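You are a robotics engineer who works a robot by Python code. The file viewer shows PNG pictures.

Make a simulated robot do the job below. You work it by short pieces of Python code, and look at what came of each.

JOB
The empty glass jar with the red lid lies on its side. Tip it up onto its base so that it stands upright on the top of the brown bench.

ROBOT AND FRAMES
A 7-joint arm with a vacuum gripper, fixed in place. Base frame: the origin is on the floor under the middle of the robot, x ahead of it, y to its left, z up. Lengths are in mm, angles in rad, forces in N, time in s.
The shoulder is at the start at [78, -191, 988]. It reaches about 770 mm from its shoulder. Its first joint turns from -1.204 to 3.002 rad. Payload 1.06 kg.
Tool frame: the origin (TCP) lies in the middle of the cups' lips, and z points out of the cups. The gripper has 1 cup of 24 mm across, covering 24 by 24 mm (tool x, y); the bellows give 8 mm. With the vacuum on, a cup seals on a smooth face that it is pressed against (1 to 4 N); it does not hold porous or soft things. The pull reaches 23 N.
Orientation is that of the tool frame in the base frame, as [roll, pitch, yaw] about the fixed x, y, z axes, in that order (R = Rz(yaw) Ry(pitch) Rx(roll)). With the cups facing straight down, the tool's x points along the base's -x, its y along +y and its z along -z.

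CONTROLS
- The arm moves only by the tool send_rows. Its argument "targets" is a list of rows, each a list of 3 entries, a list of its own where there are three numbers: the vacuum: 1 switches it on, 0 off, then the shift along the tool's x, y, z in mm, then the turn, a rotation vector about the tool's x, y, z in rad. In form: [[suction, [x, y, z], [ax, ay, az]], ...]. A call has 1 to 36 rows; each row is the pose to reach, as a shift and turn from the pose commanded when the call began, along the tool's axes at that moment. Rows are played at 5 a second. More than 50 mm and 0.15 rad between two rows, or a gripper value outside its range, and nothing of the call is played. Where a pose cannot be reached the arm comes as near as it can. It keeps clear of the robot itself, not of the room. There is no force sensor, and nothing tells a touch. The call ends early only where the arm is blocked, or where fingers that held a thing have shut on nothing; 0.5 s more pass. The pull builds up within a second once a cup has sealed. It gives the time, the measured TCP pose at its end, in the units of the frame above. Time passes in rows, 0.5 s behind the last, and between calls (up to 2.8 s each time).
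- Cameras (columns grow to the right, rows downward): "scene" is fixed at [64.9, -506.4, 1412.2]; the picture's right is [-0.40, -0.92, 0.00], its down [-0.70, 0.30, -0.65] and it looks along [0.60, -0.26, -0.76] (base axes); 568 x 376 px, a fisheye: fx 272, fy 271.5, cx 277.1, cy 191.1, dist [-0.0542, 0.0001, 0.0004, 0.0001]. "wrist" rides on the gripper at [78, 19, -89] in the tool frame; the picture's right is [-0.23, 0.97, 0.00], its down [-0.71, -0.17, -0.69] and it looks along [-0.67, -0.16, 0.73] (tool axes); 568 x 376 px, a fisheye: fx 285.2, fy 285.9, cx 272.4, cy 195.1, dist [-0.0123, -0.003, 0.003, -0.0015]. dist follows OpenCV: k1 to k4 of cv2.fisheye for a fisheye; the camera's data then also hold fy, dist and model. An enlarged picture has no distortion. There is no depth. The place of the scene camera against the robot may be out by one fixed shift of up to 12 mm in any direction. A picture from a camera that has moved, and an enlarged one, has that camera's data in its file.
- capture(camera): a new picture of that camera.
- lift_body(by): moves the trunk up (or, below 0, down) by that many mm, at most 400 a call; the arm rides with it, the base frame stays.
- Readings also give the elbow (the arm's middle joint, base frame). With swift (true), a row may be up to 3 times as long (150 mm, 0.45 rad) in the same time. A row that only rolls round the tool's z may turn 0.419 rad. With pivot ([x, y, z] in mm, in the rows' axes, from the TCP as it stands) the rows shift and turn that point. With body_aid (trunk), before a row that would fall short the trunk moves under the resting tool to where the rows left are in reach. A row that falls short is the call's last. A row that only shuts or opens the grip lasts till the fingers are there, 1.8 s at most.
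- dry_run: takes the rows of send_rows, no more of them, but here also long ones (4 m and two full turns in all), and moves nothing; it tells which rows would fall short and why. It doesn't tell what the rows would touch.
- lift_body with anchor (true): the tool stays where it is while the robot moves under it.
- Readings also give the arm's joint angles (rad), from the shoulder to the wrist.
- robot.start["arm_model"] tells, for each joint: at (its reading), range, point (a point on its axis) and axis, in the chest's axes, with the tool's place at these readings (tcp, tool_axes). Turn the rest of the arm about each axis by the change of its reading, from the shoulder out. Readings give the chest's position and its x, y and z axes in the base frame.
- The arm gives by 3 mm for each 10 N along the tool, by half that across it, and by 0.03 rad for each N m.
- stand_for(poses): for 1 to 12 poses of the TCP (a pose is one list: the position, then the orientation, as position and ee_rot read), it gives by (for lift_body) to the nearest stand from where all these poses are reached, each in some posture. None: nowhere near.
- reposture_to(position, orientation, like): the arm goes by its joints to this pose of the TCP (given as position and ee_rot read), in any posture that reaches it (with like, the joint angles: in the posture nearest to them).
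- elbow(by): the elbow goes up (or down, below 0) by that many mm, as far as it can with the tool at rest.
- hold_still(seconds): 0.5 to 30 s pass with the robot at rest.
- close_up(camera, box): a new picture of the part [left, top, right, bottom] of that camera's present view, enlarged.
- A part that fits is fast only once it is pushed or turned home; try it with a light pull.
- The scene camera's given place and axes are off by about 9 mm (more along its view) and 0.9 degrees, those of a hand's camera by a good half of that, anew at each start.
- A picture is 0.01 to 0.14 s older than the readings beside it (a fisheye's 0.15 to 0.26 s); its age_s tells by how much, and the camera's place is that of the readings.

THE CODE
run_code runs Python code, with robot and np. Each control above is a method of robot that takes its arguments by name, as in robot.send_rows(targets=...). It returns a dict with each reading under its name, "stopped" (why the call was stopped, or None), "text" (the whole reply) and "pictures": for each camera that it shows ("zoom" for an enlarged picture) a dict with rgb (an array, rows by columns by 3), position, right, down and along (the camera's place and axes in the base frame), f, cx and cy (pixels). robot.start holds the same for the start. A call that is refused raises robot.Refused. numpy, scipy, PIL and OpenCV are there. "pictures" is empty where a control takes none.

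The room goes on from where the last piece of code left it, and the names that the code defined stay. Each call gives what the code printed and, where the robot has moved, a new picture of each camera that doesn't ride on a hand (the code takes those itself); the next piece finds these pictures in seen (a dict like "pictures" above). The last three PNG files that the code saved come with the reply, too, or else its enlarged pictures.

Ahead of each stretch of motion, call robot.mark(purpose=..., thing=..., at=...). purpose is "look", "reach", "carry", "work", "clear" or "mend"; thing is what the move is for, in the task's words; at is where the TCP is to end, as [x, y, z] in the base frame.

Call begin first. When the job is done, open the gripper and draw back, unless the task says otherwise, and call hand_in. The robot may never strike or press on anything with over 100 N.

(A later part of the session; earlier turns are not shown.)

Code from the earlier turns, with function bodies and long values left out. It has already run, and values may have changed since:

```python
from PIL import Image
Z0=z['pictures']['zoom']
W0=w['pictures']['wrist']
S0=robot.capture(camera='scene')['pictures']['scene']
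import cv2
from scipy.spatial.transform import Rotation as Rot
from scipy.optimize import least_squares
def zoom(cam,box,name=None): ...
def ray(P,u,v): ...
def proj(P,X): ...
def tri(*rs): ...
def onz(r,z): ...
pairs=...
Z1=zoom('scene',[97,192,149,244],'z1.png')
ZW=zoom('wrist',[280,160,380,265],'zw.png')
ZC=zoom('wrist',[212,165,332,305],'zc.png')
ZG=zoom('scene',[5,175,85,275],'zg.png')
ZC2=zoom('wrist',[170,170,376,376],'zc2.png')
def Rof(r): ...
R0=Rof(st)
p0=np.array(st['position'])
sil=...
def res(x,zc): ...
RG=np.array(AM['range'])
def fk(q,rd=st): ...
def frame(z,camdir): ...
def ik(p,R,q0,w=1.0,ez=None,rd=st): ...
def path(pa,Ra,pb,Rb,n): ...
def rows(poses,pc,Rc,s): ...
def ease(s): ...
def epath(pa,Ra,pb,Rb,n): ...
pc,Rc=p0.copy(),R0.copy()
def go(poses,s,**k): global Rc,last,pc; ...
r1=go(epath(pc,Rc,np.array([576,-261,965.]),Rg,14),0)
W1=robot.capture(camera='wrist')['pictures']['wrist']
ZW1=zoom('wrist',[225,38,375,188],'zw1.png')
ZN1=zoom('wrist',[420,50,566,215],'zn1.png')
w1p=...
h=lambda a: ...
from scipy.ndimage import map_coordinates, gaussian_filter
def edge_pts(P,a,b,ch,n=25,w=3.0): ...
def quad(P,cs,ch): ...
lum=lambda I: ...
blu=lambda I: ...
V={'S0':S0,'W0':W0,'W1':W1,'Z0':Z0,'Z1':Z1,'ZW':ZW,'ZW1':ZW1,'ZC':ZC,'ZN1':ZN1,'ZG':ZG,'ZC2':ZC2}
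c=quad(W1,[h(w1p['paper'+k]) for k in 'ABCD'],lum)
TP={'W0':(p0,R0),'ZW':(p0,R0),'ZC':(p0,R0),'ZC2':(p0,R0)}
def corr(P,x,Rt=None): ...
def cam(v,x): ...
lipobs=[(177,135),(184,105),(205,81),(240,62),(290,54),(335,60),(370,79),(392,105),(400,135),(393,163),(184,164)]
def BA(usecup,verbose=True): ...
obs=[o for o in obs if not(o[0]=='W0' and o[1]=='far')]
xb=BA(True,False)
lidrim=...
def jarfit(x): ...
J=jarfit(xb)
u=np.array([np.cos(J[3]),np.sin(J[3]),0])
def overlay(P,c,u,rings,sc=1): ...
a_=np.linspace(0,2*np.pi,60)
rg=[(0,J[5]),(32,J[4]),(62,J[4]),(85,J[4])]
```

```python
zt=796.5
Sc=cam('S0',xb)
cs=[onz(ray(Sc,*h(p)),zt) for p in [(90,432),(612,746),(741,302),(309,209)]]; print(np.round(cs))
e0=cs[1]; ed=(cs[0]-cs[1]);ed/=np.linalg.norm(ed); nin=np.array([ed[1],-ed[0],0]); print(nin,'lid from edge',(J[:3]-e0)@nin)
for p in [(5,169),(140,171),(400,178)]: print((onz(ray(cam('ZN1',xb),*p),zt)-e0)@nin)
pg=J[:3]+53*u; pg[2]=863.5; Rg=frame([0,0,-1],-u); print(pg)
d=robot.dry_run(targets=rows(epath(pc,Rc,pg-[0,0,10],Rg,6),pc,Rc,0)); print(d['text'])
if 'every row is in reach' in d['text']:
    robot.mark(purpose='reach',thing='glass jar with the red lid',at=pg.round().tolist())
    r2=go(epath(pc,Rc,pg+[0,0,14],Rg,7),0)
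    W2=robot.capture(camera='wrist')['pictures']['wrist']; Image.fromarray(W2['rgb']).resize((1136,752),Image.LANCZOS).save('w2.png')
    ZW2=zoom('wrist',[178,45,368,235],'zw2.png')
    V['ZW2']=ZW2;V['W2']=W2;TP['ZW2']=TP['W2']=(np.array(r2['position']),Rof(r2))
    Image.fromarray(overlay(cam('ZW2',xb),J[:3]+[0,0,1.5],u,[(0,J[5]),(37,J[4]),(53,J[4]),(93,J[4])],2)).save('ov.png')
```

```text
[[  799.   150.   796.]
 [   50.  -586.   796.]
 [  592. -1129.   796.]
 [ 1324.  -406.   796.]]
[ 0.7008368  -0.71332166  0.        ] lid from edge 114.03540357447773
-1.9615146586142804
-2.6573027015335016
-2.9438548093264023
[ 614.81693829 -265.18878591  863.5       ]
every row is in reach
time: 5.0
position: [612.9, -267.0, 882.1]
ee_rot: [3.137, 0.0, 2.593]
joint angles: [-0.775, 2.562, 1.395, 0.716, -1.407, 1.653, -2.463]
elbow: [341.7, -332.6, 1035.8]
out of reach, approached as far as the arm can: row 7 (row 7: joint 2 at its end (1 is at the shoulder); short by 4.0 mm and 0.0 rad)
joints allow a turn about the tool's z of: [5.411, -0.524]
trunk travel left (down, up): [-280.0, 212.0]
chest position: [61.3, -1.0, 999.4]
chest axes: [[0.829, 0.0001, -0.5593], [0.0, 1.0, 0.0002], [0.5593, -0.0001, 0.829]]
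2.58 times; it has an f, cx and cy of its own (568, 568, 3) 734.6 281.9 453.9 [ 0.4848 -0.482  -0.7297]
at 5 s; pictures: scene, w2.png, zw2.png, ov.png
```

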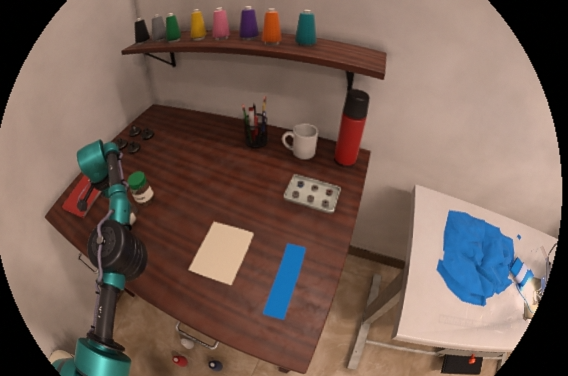

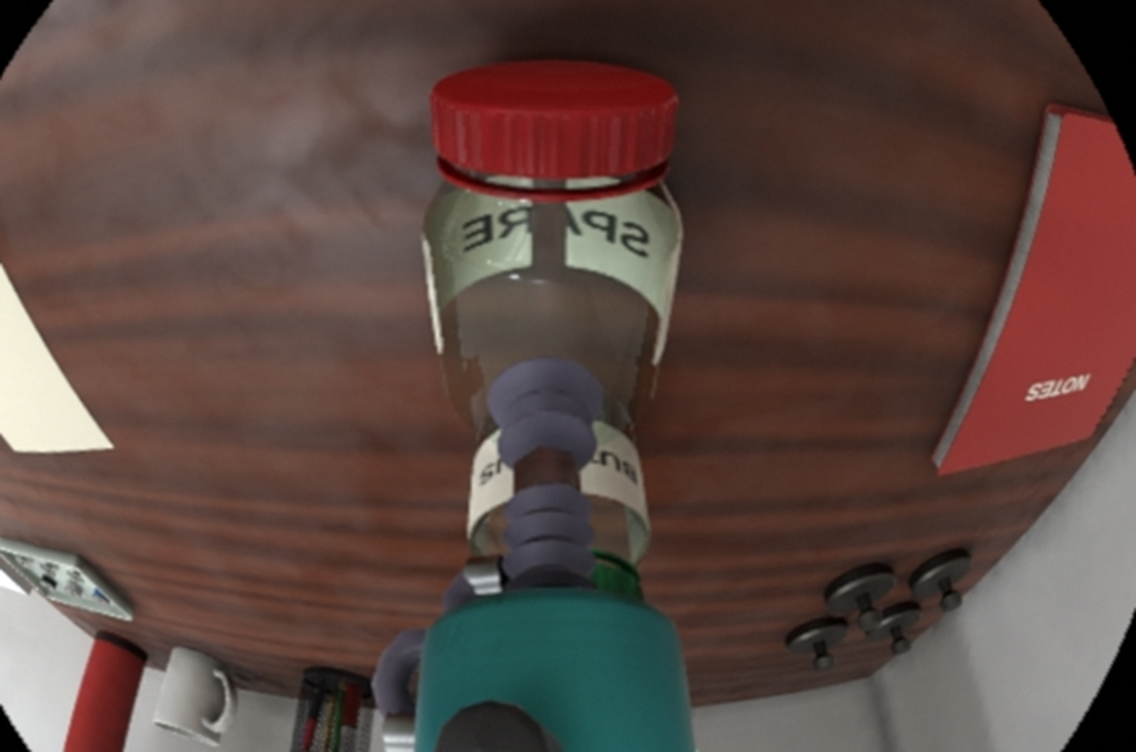

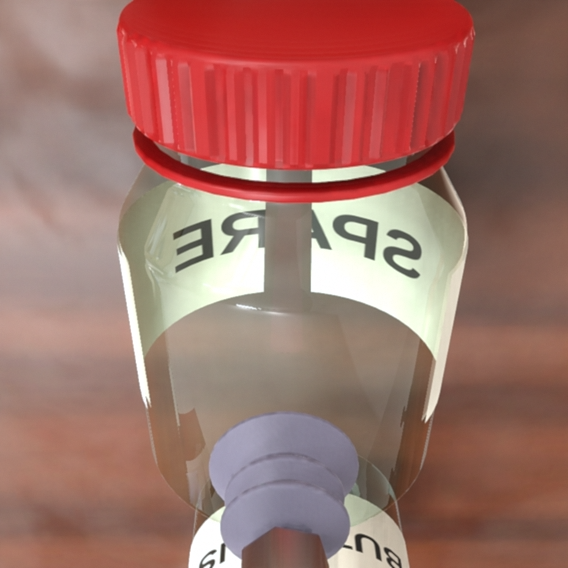

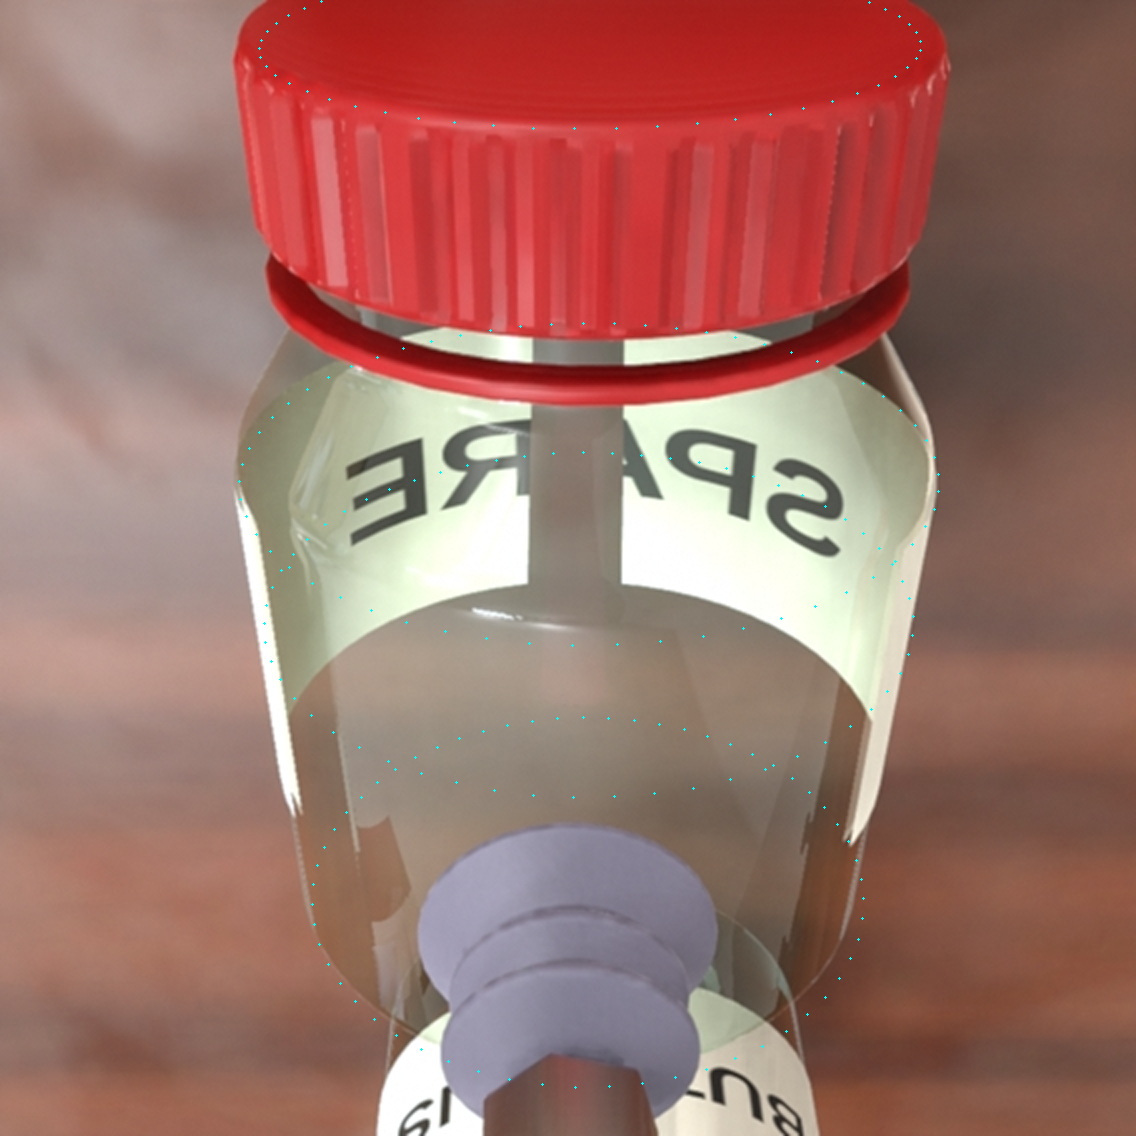

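```python
pc,Rc=np.array(r2['position']),Rof(r2)
sil['ZW2']=(ZW2,[(118,245),(133,325),(147,405),(154,450),(467,250),(454,325),(433,415),(427,455)])
lidrim['ZW2']=[]
J2=jarfit(xb)
print(robot.dry_run(targets=rows(epath(pc,Rc,pg-[0,0,8],Rg,5),pc,Rc,0))['text'])
def swivel(p,R,q0,rd,n=60,step=.05):
    out=[]
    for sg in(1,-1):
        q=q0.copy();prev=None
        for i in range(n):
            Jm=np.zeros((6,7));pp,RR,pts=fk(q,rd)
            for j in range(7):
                dq=q.copy();dq[j]+=1e-5;a,b,_=fk(dq,rd);Jm[:,j]=np.r_[a-pp,300*Rot.from_matrix(b@RR.T).as_rotvec()]/1e-5
            nv=np.linalg.svd(Jm)[2][-1]; nv*=sg if prev is None else np.sign(nv@prev); prev=nv
            qn,e=ik(p,R,q+step*nv,rd=rd)
            if e>.5 or np.linalg.norm(qn-q)<step/2: break
            q=qn;out.append((sg*(i+1),q))
    return [q for _,q in sorted(out,key=lambda a:a[0])]
qg,e=ik(pg,Rg,np.array(r2['joint angles']),rd=r2)
for q in swivel(pg,Rg,qg,r2,25,.2): print(q.round(2),fk(q,r2)[2][3].round(),round((fk(q,r2)[2][3]-e0)@nin))
```

```text
[ 577.486 -227.483  828.119   -0.792   34.311   26.934] [-1.2 -1.5 -2.   1.1  0.2 -0.1  0.1 -0.6 -0.8  0.5  0.3 -0.4 -0.1  0.2 -0.1 -0.2  0.9  0.6 -0.  -0.2  0.5  0.2  0.2  0.3  0.3  0.3 -0.8 -0.6  0.3 -0.9 -1.1
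 -0.9 -1.6 -0.8  1.8  0.1 -0.5 -0.7 -0.4  0.8  0.1  1.2  3.1  2.   0.4]
every row is in reach
at 5 s; pictures: scene
```

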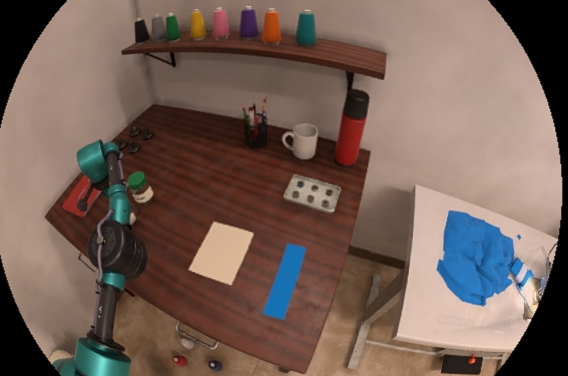

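```python
for r in(r1,r2):
    a,b,c=fk(r['joint angles'],r); print(a-r['position'],Rot.from_matrix(b@Rof(r).T).as_rotvec(),c[3],r['elbow'])
print(qg,e)
def ikfix(p,R,q0,j,val,rd):
    def f(q):
        pp,RR,pts=fk(q,rd); return [*(pp-p),*(300*Rot.from_matrix(RR@R.T).as_rotvec()),300*(q[j]-val)]
    s=least_squares(f,np.clip(q0,RG[:,0]+.001,RG[:,1]-.001),bounds=(RG[:,0],RG[:,1])); return s.x,np.linalg.norm(s.fun)
for p in (pc,pg-[0,0,6]):
    q=np.array(r2['joint angles']);print(p)
    for val in np.arange(1.8,-.9,-.2):
        q,e=ikfix(p,Rg,q,2,val,r2); el=fk(q,r2)[2][3]; print(q.round(2),round(e,1),el.round(),round((el-e0)@nin))
```

```text
[-0.64748193 -1.4136219   0.18191083] [ 0.00368868 -0.0019164  -0.00211096] [ 307.51393631 -339.88464495 1119.51355083] [308.0, -339.3, 1123.5]
[-0.34310668  0.18483084  0.60862562] [ 0.00120203 -0.00034665 -0.00138744] [ 341.28718133 -333.94787404 1036.98563901] [341.7, -332.6, 1035.8]
[-0.86764886  2.54563     1.56213531  0.74563287 -1.54746688  1.66790337 -2.43966714] 3.1561879752200124
[ 612.9 -267.   882.1]
[-0.92  2.57  1.8   0.72 -1.74  1.78 -2.46] 0.7 [ 345. -333. 1011.] 27
[-0.85  2.56  1.6   0.71 -1.58  1.72 -2.46] 0.0 [ 344. -333. 1024.] 26
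[-0.78  2.57  1.4   0.71 -1.42  1.66 -2.46] 0.1 [ 342. -333. 1036.] 24
[-0.71  2.57  1.2   0.74 -1.26  1.59 -2.46] 2.2 [ 338. -334. 1050.] 23
[-0.63  2.57  1.    0.79 -1.1   1.51 -2.47] 6.3 [ 333. -336. 1064.] 21
[-0.54  2.57  0.81  0.87 -0.95  1.42 -2.48] 13.4 [ 326. -339. 1081.] 17
[-0.45  2.57  0.62  0.96 -0.81  1.32 -2.51] 24.6 [ 316. -343. 1100.] 13
[-0.36  2.57  0.44  1.07 -0.68  1.22 -2.55] 40.8 [ 304. -346. 1118.] 7
[-0.27  2.57  0.28  1.17 -0.56  1.12 -2.62] 62.1 [ 291. -350. 1134.] 1
[-0.19  2.57  0.14  1.26 -0.43  1.03 -2.71] 88.0 [ 278. -353. 1149.] -6
[-0.12  2.57  0.    1.35 -0.31  0.94 -2.82] 117.4 [ 265. -357. 1161.] -13
[-0.05  2.57 -0.12  1.44 -0.2   0.87 -2.95] 149.8 [ 252. -360. 1171.] -20
[ 0.02  2.57 -0.22  1.55 -0.14  0.8  -3.  ] 184.9 [ 236. -362. 1183.] -29
[ 0.11  2.57 -0.3   1.65 -0.14  0.73 -3.  ] 223.7 [ 218. -364. 1195.] -41
[ 614.81693829 -265.18878591  857.5       ]
[-0.96  2.57  1.8   0.72 -1.74  1.74 -2.45] 0.2 [ 346. -333.  999.] 27
[-0.89  2.56  1.6   0.72 -1.58  1.67 -2.45] 0.0 [ 345. -334. 1012.] 27
[-0.82  2.56  1.4   0.72 -1.42  1.61 -2.45] 0.0 [ 344. -333. 1025.] 26
[-0.75  2.57  1.2   0.75 -1.26  1.54 -2.46] 1.8 [ 341. -334. 1038.] 24
[-0.67  2.57  1.    0.8  -1.11  1.47 -2.46] 6.0 [ 336. -336. 1053.] 23
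[-0.59  2.57  0.81  0.88 -0.96  1.38 -2.47] 13.2 [ 330. -339. 1071.] 20
[-0.49  2.57  0.62  0.97 -0.82  1.28 -2.5 ] 24.5 [ 321. -343. 1089.] 16
[-0.4   2.57  0.44  1.07 -0.69  1.17 -2.55] 40.9 [ 310. -346. 1108.] 11
[-0.31  2.57  0.28  1.17 -0.56  1.07 -2.62] 62.3 [ 298. -350. 1125.] 5
[-0.24  2.57  0.14  1.27 -0.43  0.97 -2.72] 88.1 [ 285. -353. 1140.] -1
[-0.16  2.57  0.    1.36 -0.3   0.89 -2.83] 117.6 [ 273. -357. 1152.] -7
[-0.1   2.57 -0.12  1.46 -0.18  0.81 -2.96] 150.0 [ 260. -360. 1163.] -14
[-0.02  2.57 -0.21  1.56 -0.14  0.75 -3.  ] 185.4 [ 244. -362. 1176.] -24
[ 0.07  2.57 -0.29  1.67 -0.14  0.68 -3.  ] 224.6 [ 226. -364. 1189.] -35
at 5 s; pictures: none, as the robot has not moved
```

```python
def ikel(p,R,q0,ez,rd):
    def f(q):
        pp,RR,pts=fk(q,rd); return [*(pp-p),*(300*Rot.from_matrix(RR@R.T).as_rotvec()),.3*(pts[3][2]-ez)]
    s=least_squares(f,np.clip(q0,RG[:,0]+.001,RG[:,1]-.001),bounds=(RG[:,0],RG[:,1]),max_nfev=60); return s.x,np.linalg.norm(s.fun)
for jc in [(572,-224),(520,-276),(470,-326)]:
  for dd in (15,0,-15):
    d=np.array([np.cos(np.radians(dd)),np.sin(np.radians(dd)),0]); Rp=frame(d,[0,0,1]); pp=np.array([*jc,841.])-32*d
    print(jc,dd,'jar',round((np.array([*jc,0])-e0)@nin),'wrist',round((pp-183*d-e0)@nin))
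    for ez in(1020,940,860,780):
        o=[]
        for q0 in([-0.02,1.94,-0.05,2.03,-1.26,-.78,-.48],[-.5,1.5,1,2,.5,-.8,-2.5],[.29,.64,.52,2.34,-2.54,.6,0]):
            q,e=ikel(pp,Rp,np.array(q0),ez,r2)
            if e<1 and not any(np.abs(q-x).max()<.05 for x in o): o.append(q); el=fk(q,r2)[2][3]; print('    ',q.round(2),el.round(),round((el-e0)@nin))
d=robot.dry_run(targets=rows(epath(pc,Rc,pg-[0,0,8],Rg,5),pc,Rc,0)); print(d)
```

```text
(572, -224) 15 jar 108 wrist 2
     [-0.61  2.07  0.43  1.95 -0.99 -0.96 -0.71] [ 232. -451. 1020.] 32
     [ 1.8   1.27 -1.8   1.94 -1.04 -0.7  -0.99] [ 185. -472.  940.] 13
     [ 0.96  1.14 -0.82  1.95 -0.96 -0.47 -1.34] [ 148. -458.  860.] -23
     [ 0.67  0.84 -0.42  2.02 -0.55 -0.36 -2.05] [ 120. -409.  780.] -78
     [ 0.66  0.8  -0.03  2.02 -2.55  0.36  0.02] [ 120. -408.  780.] -77
(572, -224) 0 jar 108 wrist -43
     [-0.68  2.22  0.44  2.08 -0.62 -1.34 -0.92] [ 270. -425. 1020.] 39
     [ 1.22  1.08 -1.19  2.06 -0.75 -0.98 -1.54] [ 184. -446.  860.] -6
     [ 0.81  0.82 -0.65  2.06 -0.71 -0.79 -1.92] [ 146. -402.  780.] -64
(572, -224) -15 jar 108 wrist -78
     [-0.73  2.41  0.5   2.13 -0.27 -1.68 -0.95] [ 311. -383. 1020.] 38
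     [-1.14  2.22  1.02  2.09 -0.47 -1.58 -1.29] [ 274. -418.  940.] 37
(520, -276) 15 jar 108 wrist 2
     [-0.26  1.84  0.08  2.02 -1.23 -0.86 -0.62] [ 158. -483. 1020.] 2
     [ 0.64  1.46 -0.62  2.02 -1.31 -0.54 -0.8 ] [ 104. -490.  940.] -31
     [ 0.29  1.15 -0.09  2.02 -1.28 -0.25 -1.06] [  67. -467.  860.] -73
     [ 0.31  0.81 -0.05  2.17 -0.33 -0.22 -2.31] [  46. -410.  780.] -128
     [ 0.33  0.79  0.22  2.02 -1.89  0.22 -0.65] [  50. -411.  780.] -125
(520, -276) 0 jar 108 wrist -42
     [-0.5   1.98  0.21  2.18 -0.83 -1.26 -0.91] [ 201. -467. 1020.] 21
     [ 1.58  1.39 -1.71  2.17 -0.89 -1.02 -1.2 ] [ 144. -484.  940.] -7
     [ 0.56  1.19 -0.55  2.17 -0.87 -0.8  -1.51] [  98. -466.  860.] -52
     [ 0.4   0.84 -0.25  2.2  -0.73 -0.62 -1.96] [  66. -412.  780.] -113
(520, -276) -15 jar 108 wrist -77
     [-0.65  2.19  0.32  2.26 -0.49 -1.67 -0.96] [ 259. -433. 1020.] 37
     [ 0.65  0.86 -0.59  2.2  -0.81 -1.1  -1.9 ] [ 113. -410.  780.] -82
(470, -326) 15 jar 109 wrist 3
     [ 0.98  1.75 -1.12  2.04 -1.55 -0.74 -0.4 ] [  78. -494. 1020.] -46
     [ 2.58  1.87 -2.43  2.05 -1.83 -0.35 -0.31] [  22. -486.  940.] -91
     [-0.57  1.27  0.71  2.05 -1.83 -0.35 -0.31] [  22. -486.  940.] -91
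     [ 0.07  0.69  0.4   2.06 -1.18  0.25 -1.41] [ -11. -394.  780.] -180
(470, -326) 0 jar 109 wrist -42
     [ 0.24  1.76 -0.55  2.21 -1.07 -1.1  -0.84] [ 116. -491. 1020.] -22
     [-0.44  1.38  0.33  2.21 -1.11 -0.79 -1.09] [  50. -490.  940.] -68
     [-0.1   1.06  0.15  2.22 -1.04 -0.53 -1.4 ] [   8. -458.  860.] -121
     [ 0.06  0.72  0.13  2.28 -0.65 -0.37 -2.07] [ -12. -393.  780.] -181
     [ 0.07  0.68  0.55  2.3  -2.6   0.37  0.08] [ -13. -393.  780.] -182
(470, -326) -15 jar 109 wrist -76
     [-0.43  1.94  0.01  2.33 -0.73 -1.57 -0.98] [ 185. -474. 1020.] 15
     [ 1.19  1.46 -1.44  2.31 -0.84 -1.33 -1.29] [ 115. -489.  940.] -23
     [ 0.25  1.17 -0.35  2.31 -0.88 -1.1  -1.58] [  61. -466.  860.] -77
     [ 0.2   0.8  -0.14  2.31 -0.85 -0.86 -1.93] [  23. -406.  780.] -148
{'stopped': None, 'text': 'every row is in reach', 'every row is in reach': '', 'pictures': {}}
at 5 s; pictures: scene
```

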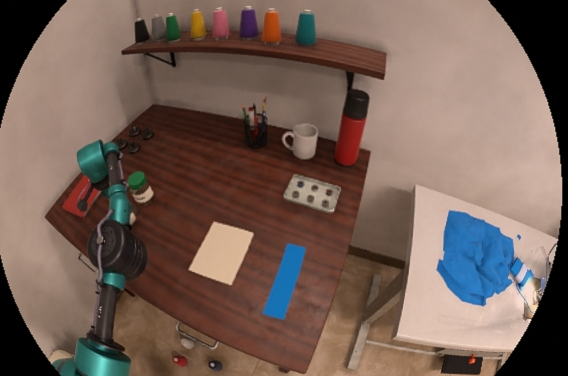

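```python
J=J2; u=np.array([np.cos(J[3]),np.sin(J[3]),0]); v_=np.cross([0,0,1],u)
ax=J[:3]+53*u; ax[2]=829.2
tl=np.radians(2); nrm=np.array([0,0,np.cos(tl)])-np.sin(tl)*v_
Rg=frame(-nrm,-u); pg=ax+(34.3-5)*nrm; print(pg)
P=epath(pc,Rc,pg,Rg,6)
d=robot.dry_run(targets=rows(P,pc,Rc,1)); print(d['text'])
r3=go(P,1)
W3=robot.capture(camera='wrist')['pictures']['wrist']; Image.fromarray(W3['rgb']).resize((1136,752),Image.LANCZOS).save('w3.png')
ZW3=zoom('wrist',[172,35,372,235],'zw3.png')
```

```text
[ 613.99630313 -265.91573999  858.48215123]
every row is in reach
time: 6.6
position: [612.8, -265.5, 865.6]
ee_rot: [3.103, 0.004, 2.593]
joint angles: [-0.805, 2.536, 1.391, 0.75, -1.388, 1.593, -2.452]
elbow: [339.2, -339.3, 1030.1]
joints allow a turn about the tool's z of: [5.411, -0.524]
trunk travel left (down, up): [-280.0, 212.0]
chest position: [60.0, 0.9, 999.0]
chest axes: [[0.8295, -0.0001, -0.5586], [0.0, 1.0, -0.0001], [0.5586, 0.0001, 0.8295]]
2.39 times; it has an f, cx and cy of its own (568, 568, 3) 682.8 285.1 460.5 [ 0.5    -0.4644 -0.731 ]
at 7 s; pictures: scene, w3.png, zw3.png
```

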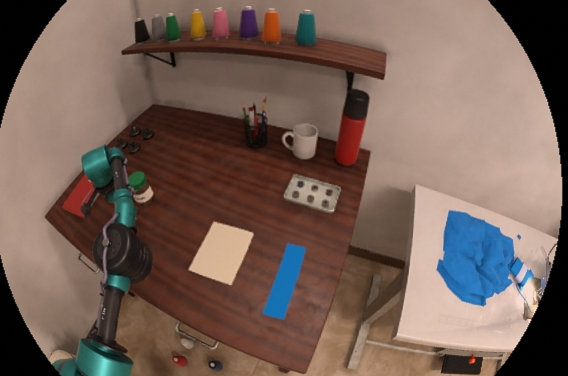

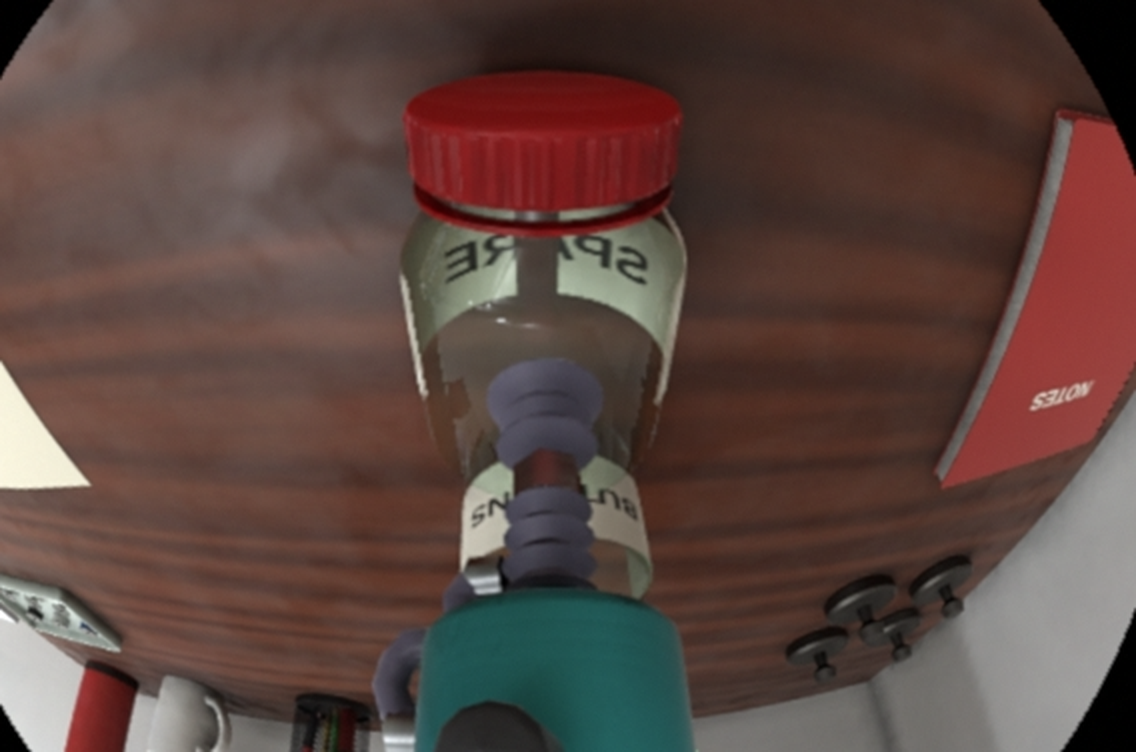

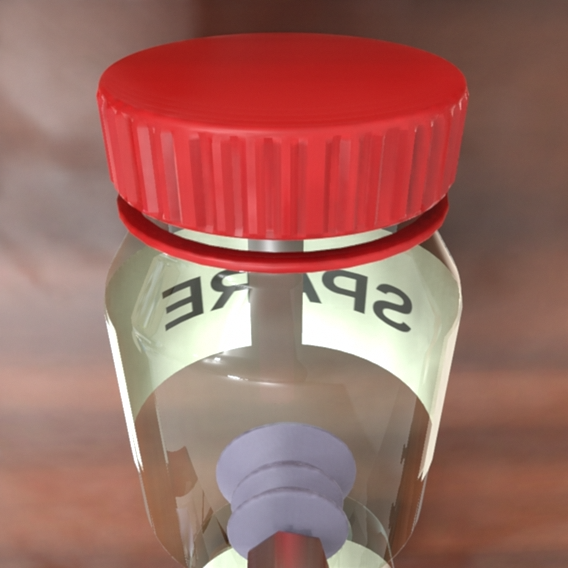

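```python
robot.mark(purpose='carry',thing='glass jar with the red lid',at=[540,-232,842])
pl=pg+[0,0,62]-20*u-15*v_
P=epath(pc,Rc,pl,Rg,7)
P=[(np.r_[pg[:2]+(pl-pg)[:2]*((p[2]-pg[2])/62)**2,p[2]],R) for p,R in P]
d=robot.dry_run(targets=rows(P,pc,Rc,1)); print(d['text'])
r4=go(P,1); print(pl)
W4=robot.capture(camera='wrist')['pictures']['wrist']; Image.fromarray(W4['rgb']).resize((1136,752),Image.LANCZOS).save('w4.png')
ZW4=zoom('wrist',[172,35,372,235],'zw4.png')
```

```text
every row is in reach
time: 8.4
position: [588.3, -261.5, 920.7]
ee_rot: [3.108, 0.005, 2.591]
joint angles: [-0.675, 2.477, 1.37, 0.89, -1.36, 1.684, -2.374]
elbow: [320.9, -355.1, 1059.4]
joints allow a turn about the tool's z of: [5.411, -0.524]
trunk travel left (down, up): [-280.0, 212.0]
chest position: [61.1, 0.2, 1000.2]
chest axes: [[0.8289, 0.0, -0.5593], [0.0, 1.0, 0.0001], [0.5593, 0.0, 0.8289]]
[ 589.27055414 -262.22286344  920.48215123]
2.39 times; it has an f, cx and cy of its own (568, 568, 3) 682.8 285.1 460.5 [ 0.4973 -0.4666 -0.7313]
at 8 s; pictures: scene, w4.png, zw4.png
```

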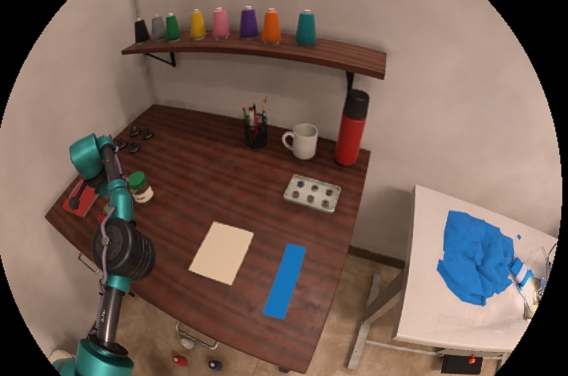

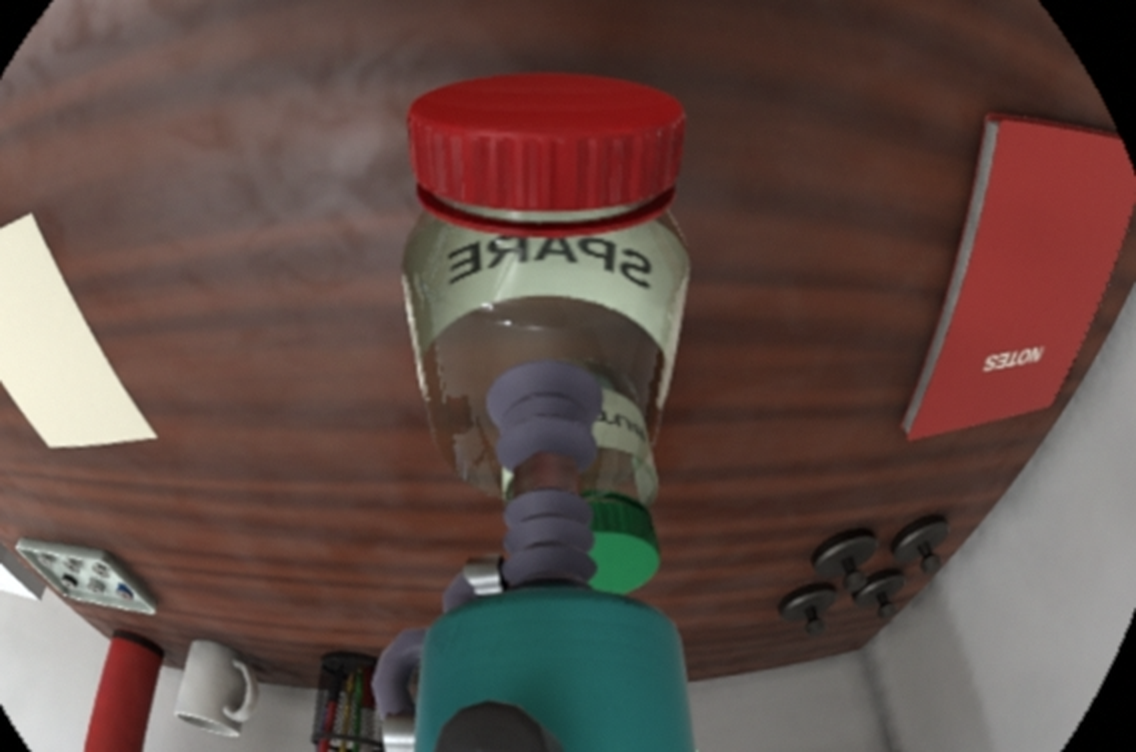

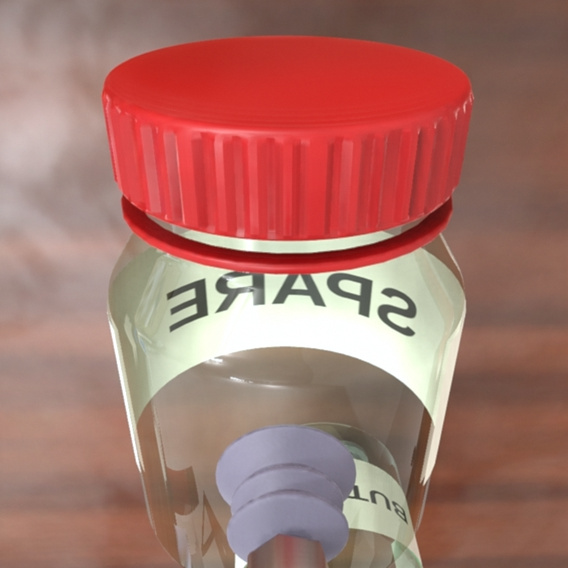

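```python
R3=Rof(r3);p3=np.array(r3['position'])
uT=R3.T@u; cT=R3.T@(np.r_[J[:2],830.5]-p3); print(uT,cT)
e1=np.cross(uT,[0,0,1]);e1/=np.linalg.norm(e1);e2=np.cross(uT,e1)
jarT=np.vstack([cT+t*uT+r*np.outer(np.cos(a_),e1)+r*np.outer(np.sin(a_),e2) for t,r in[(0,29),(37,34.5),(65,34.5),(97,34.5)]])
def clear(p,R):
    X=p+jarT@R.T; g=np.hypot(np.clip(np.hypot(X[:,0]-694,X[:,1]+338)-35,0,None),np.clip(X[:,2]-892,0,None)).min()
    return round(X[:,2].min()-zt),round(g)
q4=np.array(r4['joint angles'])
dd=5; dv=np.array([np.cos(np.radians(dd)),np.sin(np.radians(dd)),0]); Rp=frame(dv,[0,0,1]); pp=np.array([572,-226,841.])-34*dv
qp,e=ikel(pp+[0,0,40],Rp,np.array([-0.68,2.22,0.44,2.08,-0.62,-1.34,-0.92]),1030,r4); print(qp.round(2),e)
prev=None
for s in np.linspace(0,1,16):
    q=q4+(qp-q4)*s; p,R,pts=fk(q,r4)
    print(round(s,2),p.round(),R[:,2].round(2),(R@uT).round(2),clear(p,R),'el',pts[3].round(),'wr',pts[5].round(),None if prev is None else round(Rot.from_matrix(R@prev.T).magnitude(),2)); prev=R
```

```text
[-0.97057277 -0.24074724 -0.00541049] [50.09700087 12.66577482 35.41494637]
[-0.55  2.07  0.46  2.12 -0.68 -1.12 -0.98] 3.605823042669666e-13
0.0 [ 588. -262.  922.] [ 0.02  0.02 -1.  ] [ 0.7  -0.71  0.  ] (56, 48) el [ 323. -355. 1059.] wr [ 584. -266. 1105.] None
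0.07 [ 604. -249.  909.] [ 0.15  0.07 -0.99] [ 0.66 -0.75  0.05] (43, 43) el [ 318. -362. 1058.] wr [ 577. -261. 1090.] 0.14
0.13 [ 616. -235.  898.] [ 0.26  0.12 -0.96] [ 0.61 -0.79  0.07] (33, 45) el [ 313. -369. 1057.] wr [ 569. -257. 1074.] 0.14
0.2 [ 625. -219.  889.] [ 0.35  0.19 -0.92] [ 0.56 -0.83  0.05] (26, 54) el [ 308. -376. 1056.] wr [ 560. -253. 1057.] 0.14
0.27 [ 630. -204.  882.] [ 0.44  0.26 -0.86] [ 0.5  -0.86  0.  ] (21, 68) el [ 303. -383. 1054.] wr [ 550. -251. 1039.] 0.15
0.33 [ 632. -189.  876.] [ 0.51  0.33 -0.79] [ 0.45 -0.89 -0.07] (14, 81) el [ 297. -390. 1053.] wr [ 538. -249. 1021.] 0.16
0.4 [ 631. -176.  873.] [ 0.58  0.39 -0.71] [ 0.39 -0.9  -0.17] (9, 94) el [ 292. -397. 1051.] wr [ 525. -248. 1003.] 0.16
0.47 [ 628. -166.  871.] [ 0.64  0.45 -0.63] [ 0.33 -0.9  -0.29] (6, 104) el [ 286. -403. 1049.] wr [ 511. -248.  985.] 0.17
0.53 [ 622. -159.  870.] [ 0.7   0.48 -0.53] [ 0.27 -0.87 -0.42] (5, 111) el [ 280. -410. 1047.] wr [ 495. -247.  968.] 0.18
0.6 [ 615. -156.  872.] [ 0.75  0.5  -0.44] [ 0.21 -0.81 -0.56] (6, 114) el [ 273. -416. 1045.] wr [ 478. -247.  951.] 0.19
0.67 [ 606. -158.  873.] [ 0.8   0.49 -0.34] [ 0.14 -0.72 -0.68] (9, 115) el [ 267. -422. 1043.] wr [ 460. -248.  936.] 0.19
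0.73 [ 596. -164.  876.] [ 0.85  0.46 -0.25] [ 0.09 -0.6  -0.79] (14, 112) el [ 260. -428. 1041.] wr [ 440. -248.  921.] 0.2
0.8 [ 585. -174.  878.] [ 0.9   0.4  -0.17] [ 0.04 -0.46 -0.88] (20, 108) el [ 253. -434. 1038.] wr [ 420. -248.  909.] 0.2
0.87 [ 572. -189.  880.] [ 0.94  0.32 -0.1 ] [ 0.   -0.31 -0.95] (26, 102) el [ 246. -439. 1036.] wr [ 399. -247.  898.] 0.2
0.93 [ 556. -208.  881.] [ 0.98  0.21 -0.04] [-0.01 -0.15 -0.99] (33, 98) el [ 238. -444. 1033.] wr [ 378. -246.  888.] 0.2
1.0 [ 538. -229.  881.] [ 1.    0.09 -0.  ] [-0.01  0.   -1.  ] (39, 95) el [ 231. -449. 1030.] wr [ 356. -245.  881.] 0.2
at 8 s; pictures: none, as the robot has not moved
```

```python
for hh,ez in((70,1050),(90,1060),(110,1070)):
    qp,e=ikel(pp+[0,0,hh],Rp,np.array([-0.68,2.22,0.44,2.08,-0.62,-1.34,-0.92]),ez,r4)
    L=[fk(q4+(qp-q4)*s,r4) for s in np.linspace(0,1,21)]
    print(hh,qp.round(2),round(e,2),np.min([clear(p,R) for p,R,_ in L],0),min(p[2] for p,_,_ in L).round())
    q=qp
    for z in np.linspace(hh,0,8): q,e=ik(pp+[0,0,z],Rp,q,rd=r4)
    print('  down',q.round(2),round(e,2),fk(q,r4)[2][3].round())
    for b in np.linspace(0,1,8): q,e=ik(pp-50*b*dv+[0,0,20*b],Rp,q,rd=r4)
    print('  back',q.round(2),round(e,2),fk(q,r4)[2][3].round())
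eul=Rot.from_matrix(Rp).as_euler('xyz'); print(eul)
print(robot.stand_for(poses=[[*map(float,p),*map(float,eul)] for p in(pp,pp+[0,0,90],pp-50*dv)])['text'])
```

```text
70 [-0.4   2.07  0.4   2.18 -0.62 -1.08 -1.01] 0.0 [29 44] 892.0
  down [-0.64  2.16  0.41  2.05 -0.74 -1.21 -0.86] 0.0 [ 254. -435. 1023.]
  back [-0.54  2.01  0.32  2.24 -0.8  -1.23 -0.99] 0.0 [ 212. -461. 1022.]
90 [-0.32  2.06  0.37  2.2  -0.57 -1.05 -1.03] 0.0 [43 44] 905.0
  down [-0.63  2.17  0.39  2.05 -0.74 -1.22 -0.85] 0.0 [ 256. -433. 1025.]
  back [-0.52  2.02  0.3   2.24 -0.8  -1.24 -0.98] 0.0 [ 214. -459. 1025.]
110 [-0.23  2.06  0.35  2.23 -0.51 -1.02 -1.06] 0.0 [50 45] 915.0
  down [-0.62  2.18  0.37  2.05 -0.73 -1.23 -0.84] 0.0 [ 258. -432. 1028.]
  back [-0.51  2.03  0.28  2.24 -0.8  -1.25 -0.96] 0.0 [ 217. -458. 1028.]
[ 1.57079633 -1.33185989  1.65806279]
by: 0.0
at 8 s; pictures: scene
```

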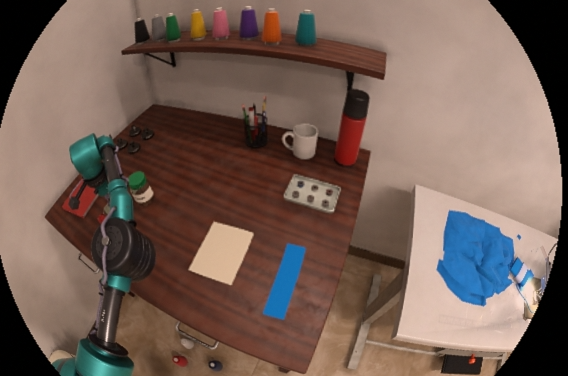

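```python
qp,e=ikel(pp+[0,0,90],Rp,np.array([-0.68,2.22,0.44,2.08,-0.62,-1.34,-0.92]),1060,r4)
robot.mark(purpose='carry',thing='glass jar with the red lid',at=pp.round().tolist())
r5=robot.reposture_to(position=(pp+[0,0,90]).tolist(),orientation=eul.tolist(),like=qp.tolist()); print(r5['text'])
pc,Rc=pp+[0,0,90],Rp
W5=robot.capture(camera='wrist')['pictures']['wrist']; Image.fromarray(W5['rgb']).resize((1136,752),Image.LANCZOS).save('w5.png')
ZW5=zoom('wrist',[172,35,372,235],'zw5.png')
ZS5=zoom('scene',[65,155,155,255],'zs5.png')
```

```text
Traceback (most recent call last):
  File "code19", line 3, in <module>
    r5=robot.reposture_to(position=(pp+[0,0,90]).tolist(),orientation=eul.tolist(),like=qp.tolist()); print(r5['text'])
Refused: it found no way there; nothing moved
at 8 s; pictures: scene
```

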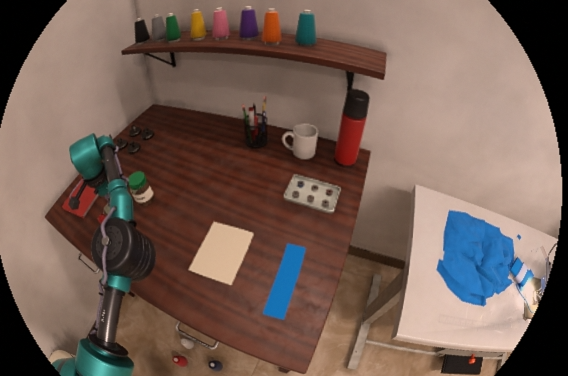

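```python
pc,Rc=pl.copy(),Rg.copy()
def jpath(qa_,qb_,rd,pa,Ra,pb,Rb,n,bump=0):
    A=fk(qa_,rd);B=fk(qb_,rd);out=[]
    ra=Rot.from_matrix(Ra@A[1].T).as_rotvec(); rb=Rot.from_matrix(Rb@B[1].T).as_rotvec()
    w=np.minimum(1,np.minimum(np.arange(1,n+1),np.arange(n,0,-1))/4.); ss=np.cumsum(w)/w.sum()
    for s in ss:
        p,R,_=fk(qa_+(qb_-qa_)*s,rd)
        out.append((p+(pa-A[0])*(1-s)+(pb-B[0])*s+[0,0,bump*np.sin(np.pi*s)],(Rot.from_rotvec(ra*(1-s)+rb*s)*Rot.from_matrix(R)).as_matrix()))
    return out
P=jpath(q4,qp,r4,pc,Rc,pp+[0,0,90],Rp,26)
print(max(Rot.from_matrix(P[i][1]@P[i-1][1].T).magnitude() for i in range(1,len(P))))
print(robot.dry_run(targets=rows(P+epath(pp+[0,0,90],Rp,pp,Rp,5)+epath(pp,Rp,pp-50*dv,Rp,3),pc,Rc,1))['text'])
q=q4
for p,R in P:
    q,e=ik(p,R,q,w=10,rd=r4); print(q.round(2),round(e,1),clear(p,R),fk(q,r4)[2][3].round())
```

```text
0.13459903401324846
every row is in reach
[-0.68  2.47  1.37  0.9  -1.36  1.65 -2.36] 0.0 (53, 46) [ 322. -357. 1058.]
[-0.69  2.46  1.38  0.93 -1.37  1.61 -2.33] 0.1 (51, 44) [ 321. -359. 1056.]
[-0.7   2.44  1.4   0.97 -1.38  1.54 -2.28] 0.1 (48, 43) [ 319. -363. 1053.]
[-0.71  2.42  1.42  1.03 -1.38  1.44 -2.22] 0.1 (45, 44) [ 316. -369. 1048.]
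[-0.73  2.4   1.44  1.08 -1.39  1.35 -2.15] 0.1 (44, 49) [ 313. -374. 1043.]
[-0.76  2.37  1.46  1.13 -1.39  1.26 -2.08] 0.1 (43, 56) [ 309. -380. 1038.]
[-0.78  2.35  1.48  1.19 -1.4   1.17 -2.01] 0.1 (43, 65) [ 306. -386. 1032.]
[-0.8   2.32  1.49  1.24 -1.4   1.08 -1.94] 0.1 (44, 75) [ 302. -392. 1026.]
[-0.83  2.3   1.51  1.3  -1.4   0.99 -1.86] 0.1 (43, 85) [ 298. -397. 1020.]
[-0.86  2.27  1.52  1.35 -1.41  0.9  -1.78] 0.1 (42, 94) [ 293. -403. 1014.]
[-0.88  2.25  1.54  1.4  -1.41  0.81 -1.69] 0.1 (42, 102) [ 288. -409. 1008.]
[-0.91  2.22  1.55  1.45 -1.43  0.72 -1.6 ] 0.1 (43, 108) [ 282. -414. 1003.]
[-0.93  2.19  1.55  1.51 -1.45  0.63 -1.49] 0.2 (44, 113) [ 276. -420.  998.]
[-0.94  2.16  1.55  1.56 -1.49  0.54 -1.36] 0.2 (46, 117) [ 270. -425.  995.]
[-0.95  2.14  1.55  1.61 -1.55  0.45 -1.2 ] 0.3 (49, 119) [ 263. -431.  993.]
[-0.97  2.11  1.56  1.66 -1.66  0.39 -0.99] 0.5 (52, 120) [ 256. -436.  991.]
[-1.01  2.08  1.62  1.72 -1.84  0.36 -0.72] 0.9 (56, 119) [ 249. -441.  985.]
[-1.1   2.05  1.75  1.79 -2.07  0.38 -0.43] 1.0 (61, 117) [ 241. -446.  974.]
[-1.13  2.02  1.8   1.88 -2.32  0.41 -0.08] 1.0 (66, 113) [ 233. -451.  971.]
[-1.13  1.99  1.81  1.97 -2.57  0.47  0.28] 0.9 (70, 110) [ 224. -456.  973.]
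[-1.13  1.96  1.81  2.07 -2.77  0.55  0.59] 0.7 (75, 106) [ 216. -460.  974.]
[-1.13  1.92  1.81  2.13 -2.84  0.64  0.78] 7.5 (80, 101) [ 207. -465.  976.]
[-1.13  1.89  1.84  2.18 -2.84  0.73  0.9 ] 18.8 (84, 98) [ 197. -469.  978.]
[-1.13  1.86  1.85  2.23 -2.84  0.8   0.99] 26.2 (87, 96) [ 190. -473.  980.]
[-1.13  1.84  1.86  2.26 -2.84  0.85  1.05] 30.5 (88, 96) [ 185. -475.  981.]
[-1.13  1.83  1.87  2.27 -2.84  0.88  1.08] 32.5 (89, 95) [ 182. -476.  981.]
at 8 s; pictures: scene
```

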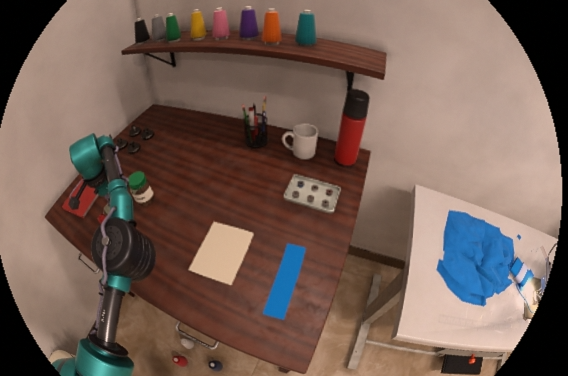

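```python
def nullv(q,rd):
    Jm=np.zeros((6,7));a0,b0,_=fk(q,rd)
    for j in range(7):
        dq=q.copy();dq[j]+=1e-5;a,b,_=fk(dq,rd);Jm[:,j]=np.r_[a-a0,300*Rot.from_matrix(b@b0.T).as_rotvec()]/1e-5
    return np.linalg.svd(Jm)[2][-1]
def natural(q0,wend,qw,rd,N=100):
    q=q0.copy(); w0=fk(q,rd)[2][5]; Q=[q.copy()]
    for i in range(1,N+1):
        s=i/N; w=fk(q,rd)[2][5]; Jw=np.zeros((3,7))
        for j in range(4):
            dq=q.copy();dq[j]+=1e-5;Jw[:,j]=(fk(dq,rd)[2][5]-w)/1e-5
        A=np.vstack([Jw,np.eye(7)[4:],nullv(q,rd)]); b=np.r_[w0+(wend-w0)*s-w,(qw-q0[4:])/N,0]
        q=q+np.linalg.solve(A,b); Q.append(q.copy())
    return np.array(Q)
def plan(q0,pe,Re,rd):
    qw=np.array([-.7,-.9,-1.1])
    for it in range(5):
        Q=natural(q0,pe-183*Re[:,2],qw,rd)
        qe,e=ikfix(pe,Re,Q[-1],2,Q[-1][2],rd); qw=qe[4:]
    return Q,e
Q,e=plan(q4,pp+[0,0,80],Rp,r4); print(e)
for q in Q[::5]:
    p,R,pts=fk(q,r4); print(q.round(2),p.round(),clear(p,R),pts[3].round())
```

```text
258.8848279344092
[-0.68  2.48  1.37  0.89 -1.36  1.68 -2.37] [ 588. -262.  922.] (56, 48) [ 323. -355. 1059.]
[-0.73  2.42  1.44  0.99 -1.29  1.55 -2.35] [ 593. -233.  917.] (50, 68) [ 317. -368. 1047.]
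[-0.78  2.38  1.51  1.09 -1.22  1.42 -2.32] [ 594. -205.  917.] (50, 86) [ 311. -379. 1033.]
[-0.84  2.34  1.58  1.18 -1.16  1.29 -2.29] [ 594. -178.  922.] (55, 109) [ 306. -388. 1020.]
[-0.91  2.3   1.64  1.26 -1.09  1.16 -2.27] [ 591. -155.  930.] (64, 134) [ 300. -396. 1006.]
[-0.97  2.27  1.69  1.34 -1.02  1.02 -2.24] [ 587. -135.  941.] (77, 157) [ 294. -403.  993.]
[-1.04  2.24  1.75  1.42 -0.95  0.89 -2.21] [ 583. -120.  954.] (92, 177) [ 288. -409.  981.]
[-1.11  2.22  1.81  1.49 -0.88  0.76 -2.19] [ 579. -109.  968.] (107, 194) [ 281. -414.  968.]
[-1.19  2.2   1.86  1.57 -0.82  0.63 -2.16] [ 575. -102.  982.] (123, 206) [ 275. -419.  956.]
[-1.27  2.18  1.93  1.64 -0.75  0.5  -2.13] [ 572. -100.  995.] (138, 214) [ 268. -423.  943.]
[-1.35  2.17  1.99  1.71 -0.68  0.36 -2.1 ] [ 569. -102. 1006.] (152, 218) [ 261. -425.  929.]
[-1.46  2.17  2.08  1.78 -0.61  0.23 -2.08] [ 568. -108. 1016.] (165, 217) [ 253. -426.  914.]
[-1.6   2.19  2.22  1.84 -0.54  0.1  -2.05] [ 567. -119. 1027.] (181, 214) [ 246. -423.  890.]
[-1.92  2.46  2.68  1.91 -0.48 -0.03 -2.02] [ 565. -166. 1071.] (235, 212) [ 241. -370.  807.]
[-2.02  3.07  3.12  2.06 -0.41 -0.16 -2.  ] [ 522. -255. 1119.] (300, 241) [ 253. -212.  743.]
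[-2.06  2.92  3.01  2.03 -0.34 -0.3  -1.97] [ 558. -238. 1078.] (250, 191) [ 241. -253.  741.]
[-2.12  2.81  2.94  2.09 -0.27 -0.43 -1.94] [ 561. -228. 1045.] (210, 165) [ 222. -284.  740.]
[-2.17  2.74  2.9   2.15 -0.2  -0.56 -1.92] [ 561. -224. 1011.] (171, 142) [ 206. -304.  739.]
[-2.23  2.68  2.88  2.21 -0.13 -0.69 -1.89] [ 557. -222.  974.] (129, 116) [ 190. -317.  737.]
[-2.29  2.64  2.86  2.26 -0.07 -0.82 -1.86] [ 549. -221.  936.] (86, 95) [ 174. -328.  737.]
[-2.34  2.61  2.85  2.32  0.   -0.96 -1.84] [ 536. -220.  897.] (42, 84) [ 158. -338.  736.]
at 8 s; pictures: none, as the robot has not moved
```

```python
q=np.array(r3['joint angles'])
for p,R in path(p3,R3,np.array(r4['position']),Rof(r4),8): q,e=ik(p,R,q,rd=r4)
print('min-norm lift',q.round(3),q4)
def jpath2(pe,Re,qe,dq,n=26,bump=0,q0=None,rd=None):
    q0=q4 if q0 is None else q0; rd=r4 if rd is None else rd
    A=fk(q0,rd);B=fk(qe,rd);out=[]
    ra=Rot.from_matrix(Rc@A[1].T).as_rotvec(); rb=Rot.from_matrix(Re@B[1].T).as_rotvec()
    w=np.minimum(1,np.minimum(np.arange(1,n+1),np.arange(n,0,-1))/4.); ss=np.cumsum(w)/w.sum()
    for s in ss:
        p,R,_=fk(q0+(qe-q0)*s+np.array(dq)*np.sin(np.pi*s),rd)
        out.append((p+(pc-A[0])*(1-s)+(pe-B[0])*s+[0,0,bump*np.sin(np.pi*s)],(Rot.from_rotvec(ra*(1-s)+rb*s)*Rot.from_matrix(R)).as_matrix()))
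    return out
def probe(P):
    p,R=P[-1]; ex=[(p,R@Rot.from_rotvec([0,0,-.4*k]).as_matrix()) for k in range(1,11)]
    rw=rows(P+ex,pc,Rc,1)
    return robot.dry_run(targets=rw)['text'][:260]
def mysim(P,q=None,rd=None):
    q=q4 if q is None else q;mx=0;st_=0; rd=r4 if rd is None else rd
    for p,R in P: qn,e=ik(p,R,q,w=10,rd=rd);mx=max(mx,e);st_=max(st_,np.abs(qn-q).max());q=qn
    return q.round(2),round(mx,1),round(st_,2),fk(q,rd)[2][3].round()
for ez in(1060,1030,1000):
  qe,e=ikel(pp+[0,0,80],Rp,np.array([-0.68,2.22,0.44,2.08,-0.62,-1.34,-0.92]),ez,r4)
  for d5 in(0,-.5):
    P=jpath2(pp+[0,0,80],Rp,qe,[0,0,0,0,d5,0,-d5])
    print(ez,d5,qe.round(2),np.min([clear(*x) for x in P],0),mysim(P)); print('   ',probe(P))
```

```text
min-norm lift [-0.691  2.474  1.404  0.892 -1.383  1.693 -2.371] [-0.675  2.477  1.37   0.89  -1.36   1.684 -2.374]
1060 0 [-0.34  2.08  0.35  2.19 -0.59 -1.07 -1.  ] [35 43] (array([-1.13,  1.83,  1.85,  2.27, -2.84,  0.87,  1.08]), np.float64(38.0), np.float64(0.38), array([ 182., -476.,  981.]))
    would fall short: row 33, 34, 35, 36 (row 33: joint 2, 7 at its end (1 is at the shoulder); short by 1.0 mm and 0.279 rad; another posture of the arm reaches the last pose; with body_aid the robot looks for a place from which the rows are in reach)
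1060 -0.5 [-0.34  2.08  0.35  2.19 -0.59 -1.07 -1.  ] [10  0] (array([-1.13,  1.83,  1.85,  2.27, -2.84,  0.87,  1.08]), np.float64(38.0), np.float64(0.5), array([ 182., -476.,  981.]))
    would fall short: row 33, 34, 35, 36 (row 33: joint 2, 7 at its end (1 is at the shoulder); short by 1.0 mm and 0.279 rad; another posture of the arm reaches the last pose; with body_aid the robot looks for a place from which the rows are in reach)
1030 0 [-0.5   1.99  0.56  2.19 -0.59 -1.03 -1.13] [33 43] (array([-1.13,  1.83,  1.85,  2.27, -2.84,  0.87,  1.08]), np.float64(38.0), np.float64(0.42), array([ 182., -476.,  981.]))
    would fall short: row 33, 34, 35, 36 (row 33: joint 2, 7 at its end (1 is at the shoulder); short by 1.0 mm and 0.279 rad; another posture of the arm reaches the last pose; with body_aid the robot looks for a place from which the rows are in reach)
1030 -0.5 [-0.5   1.99  0.56  2.19 -0.59 -1.03 -1.13] [6 0] (array([-1.13,  1.83,  1.85,  2.27, -2.84,  0.87,  1.08]), np.float64(38.0), np.float64(0.56), array([ 182., -476.,  981.]))
    would fall short: row 33, 34, 35, 36 (row 33: joint 2, 7 at its end (1 is at the shoulder); short by 1.0 mm and 0.279 rad; another posture of the arm reaches the last pose; with body_aid the robot looks for a place from which the rows are in reach)
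1000 0 [-0.73  1.92  0.83  2.19 -0.58 -0.99 -1.25] [26 45] (array([-1.13,  1.83,  1.85,  2.27, -2.84,  0.87,  1.08]), np.float64(38.0), np.float64(0.5), array([ 182., -476.,  981.]))
    would fall short: row 33, 34, 35, 36 (row 33: joint 2, 7 at its end (1 is at the shoulder); short by 1.0 mm and 0.279 rad; another posture of the arm reaches the last pose; with body_aid the robot looks for a place from which the rows are in reach)
1000 -0.5 [-0.73  1.92  0.83  2.19 -0.58 -0.99 -1.25] [-2  2] (array([-1.13,  1.83,  1.85,  2.27, -2.84,  0.87,  1.08]), np.float64(38.2), np.float64(0.68), array([ 182., -476.,  981.]))
    would fall short: row 33, 34, 35, 36 (row 33: joint 2, 7 at its end (1 is at the shoulder); short by 1.0 mm and 0.279 rad; another posture of the arm reaches the last pose; with body_aid the robot looks for a place from which the rows are in reach)
at 8 s; pictures: scene
```

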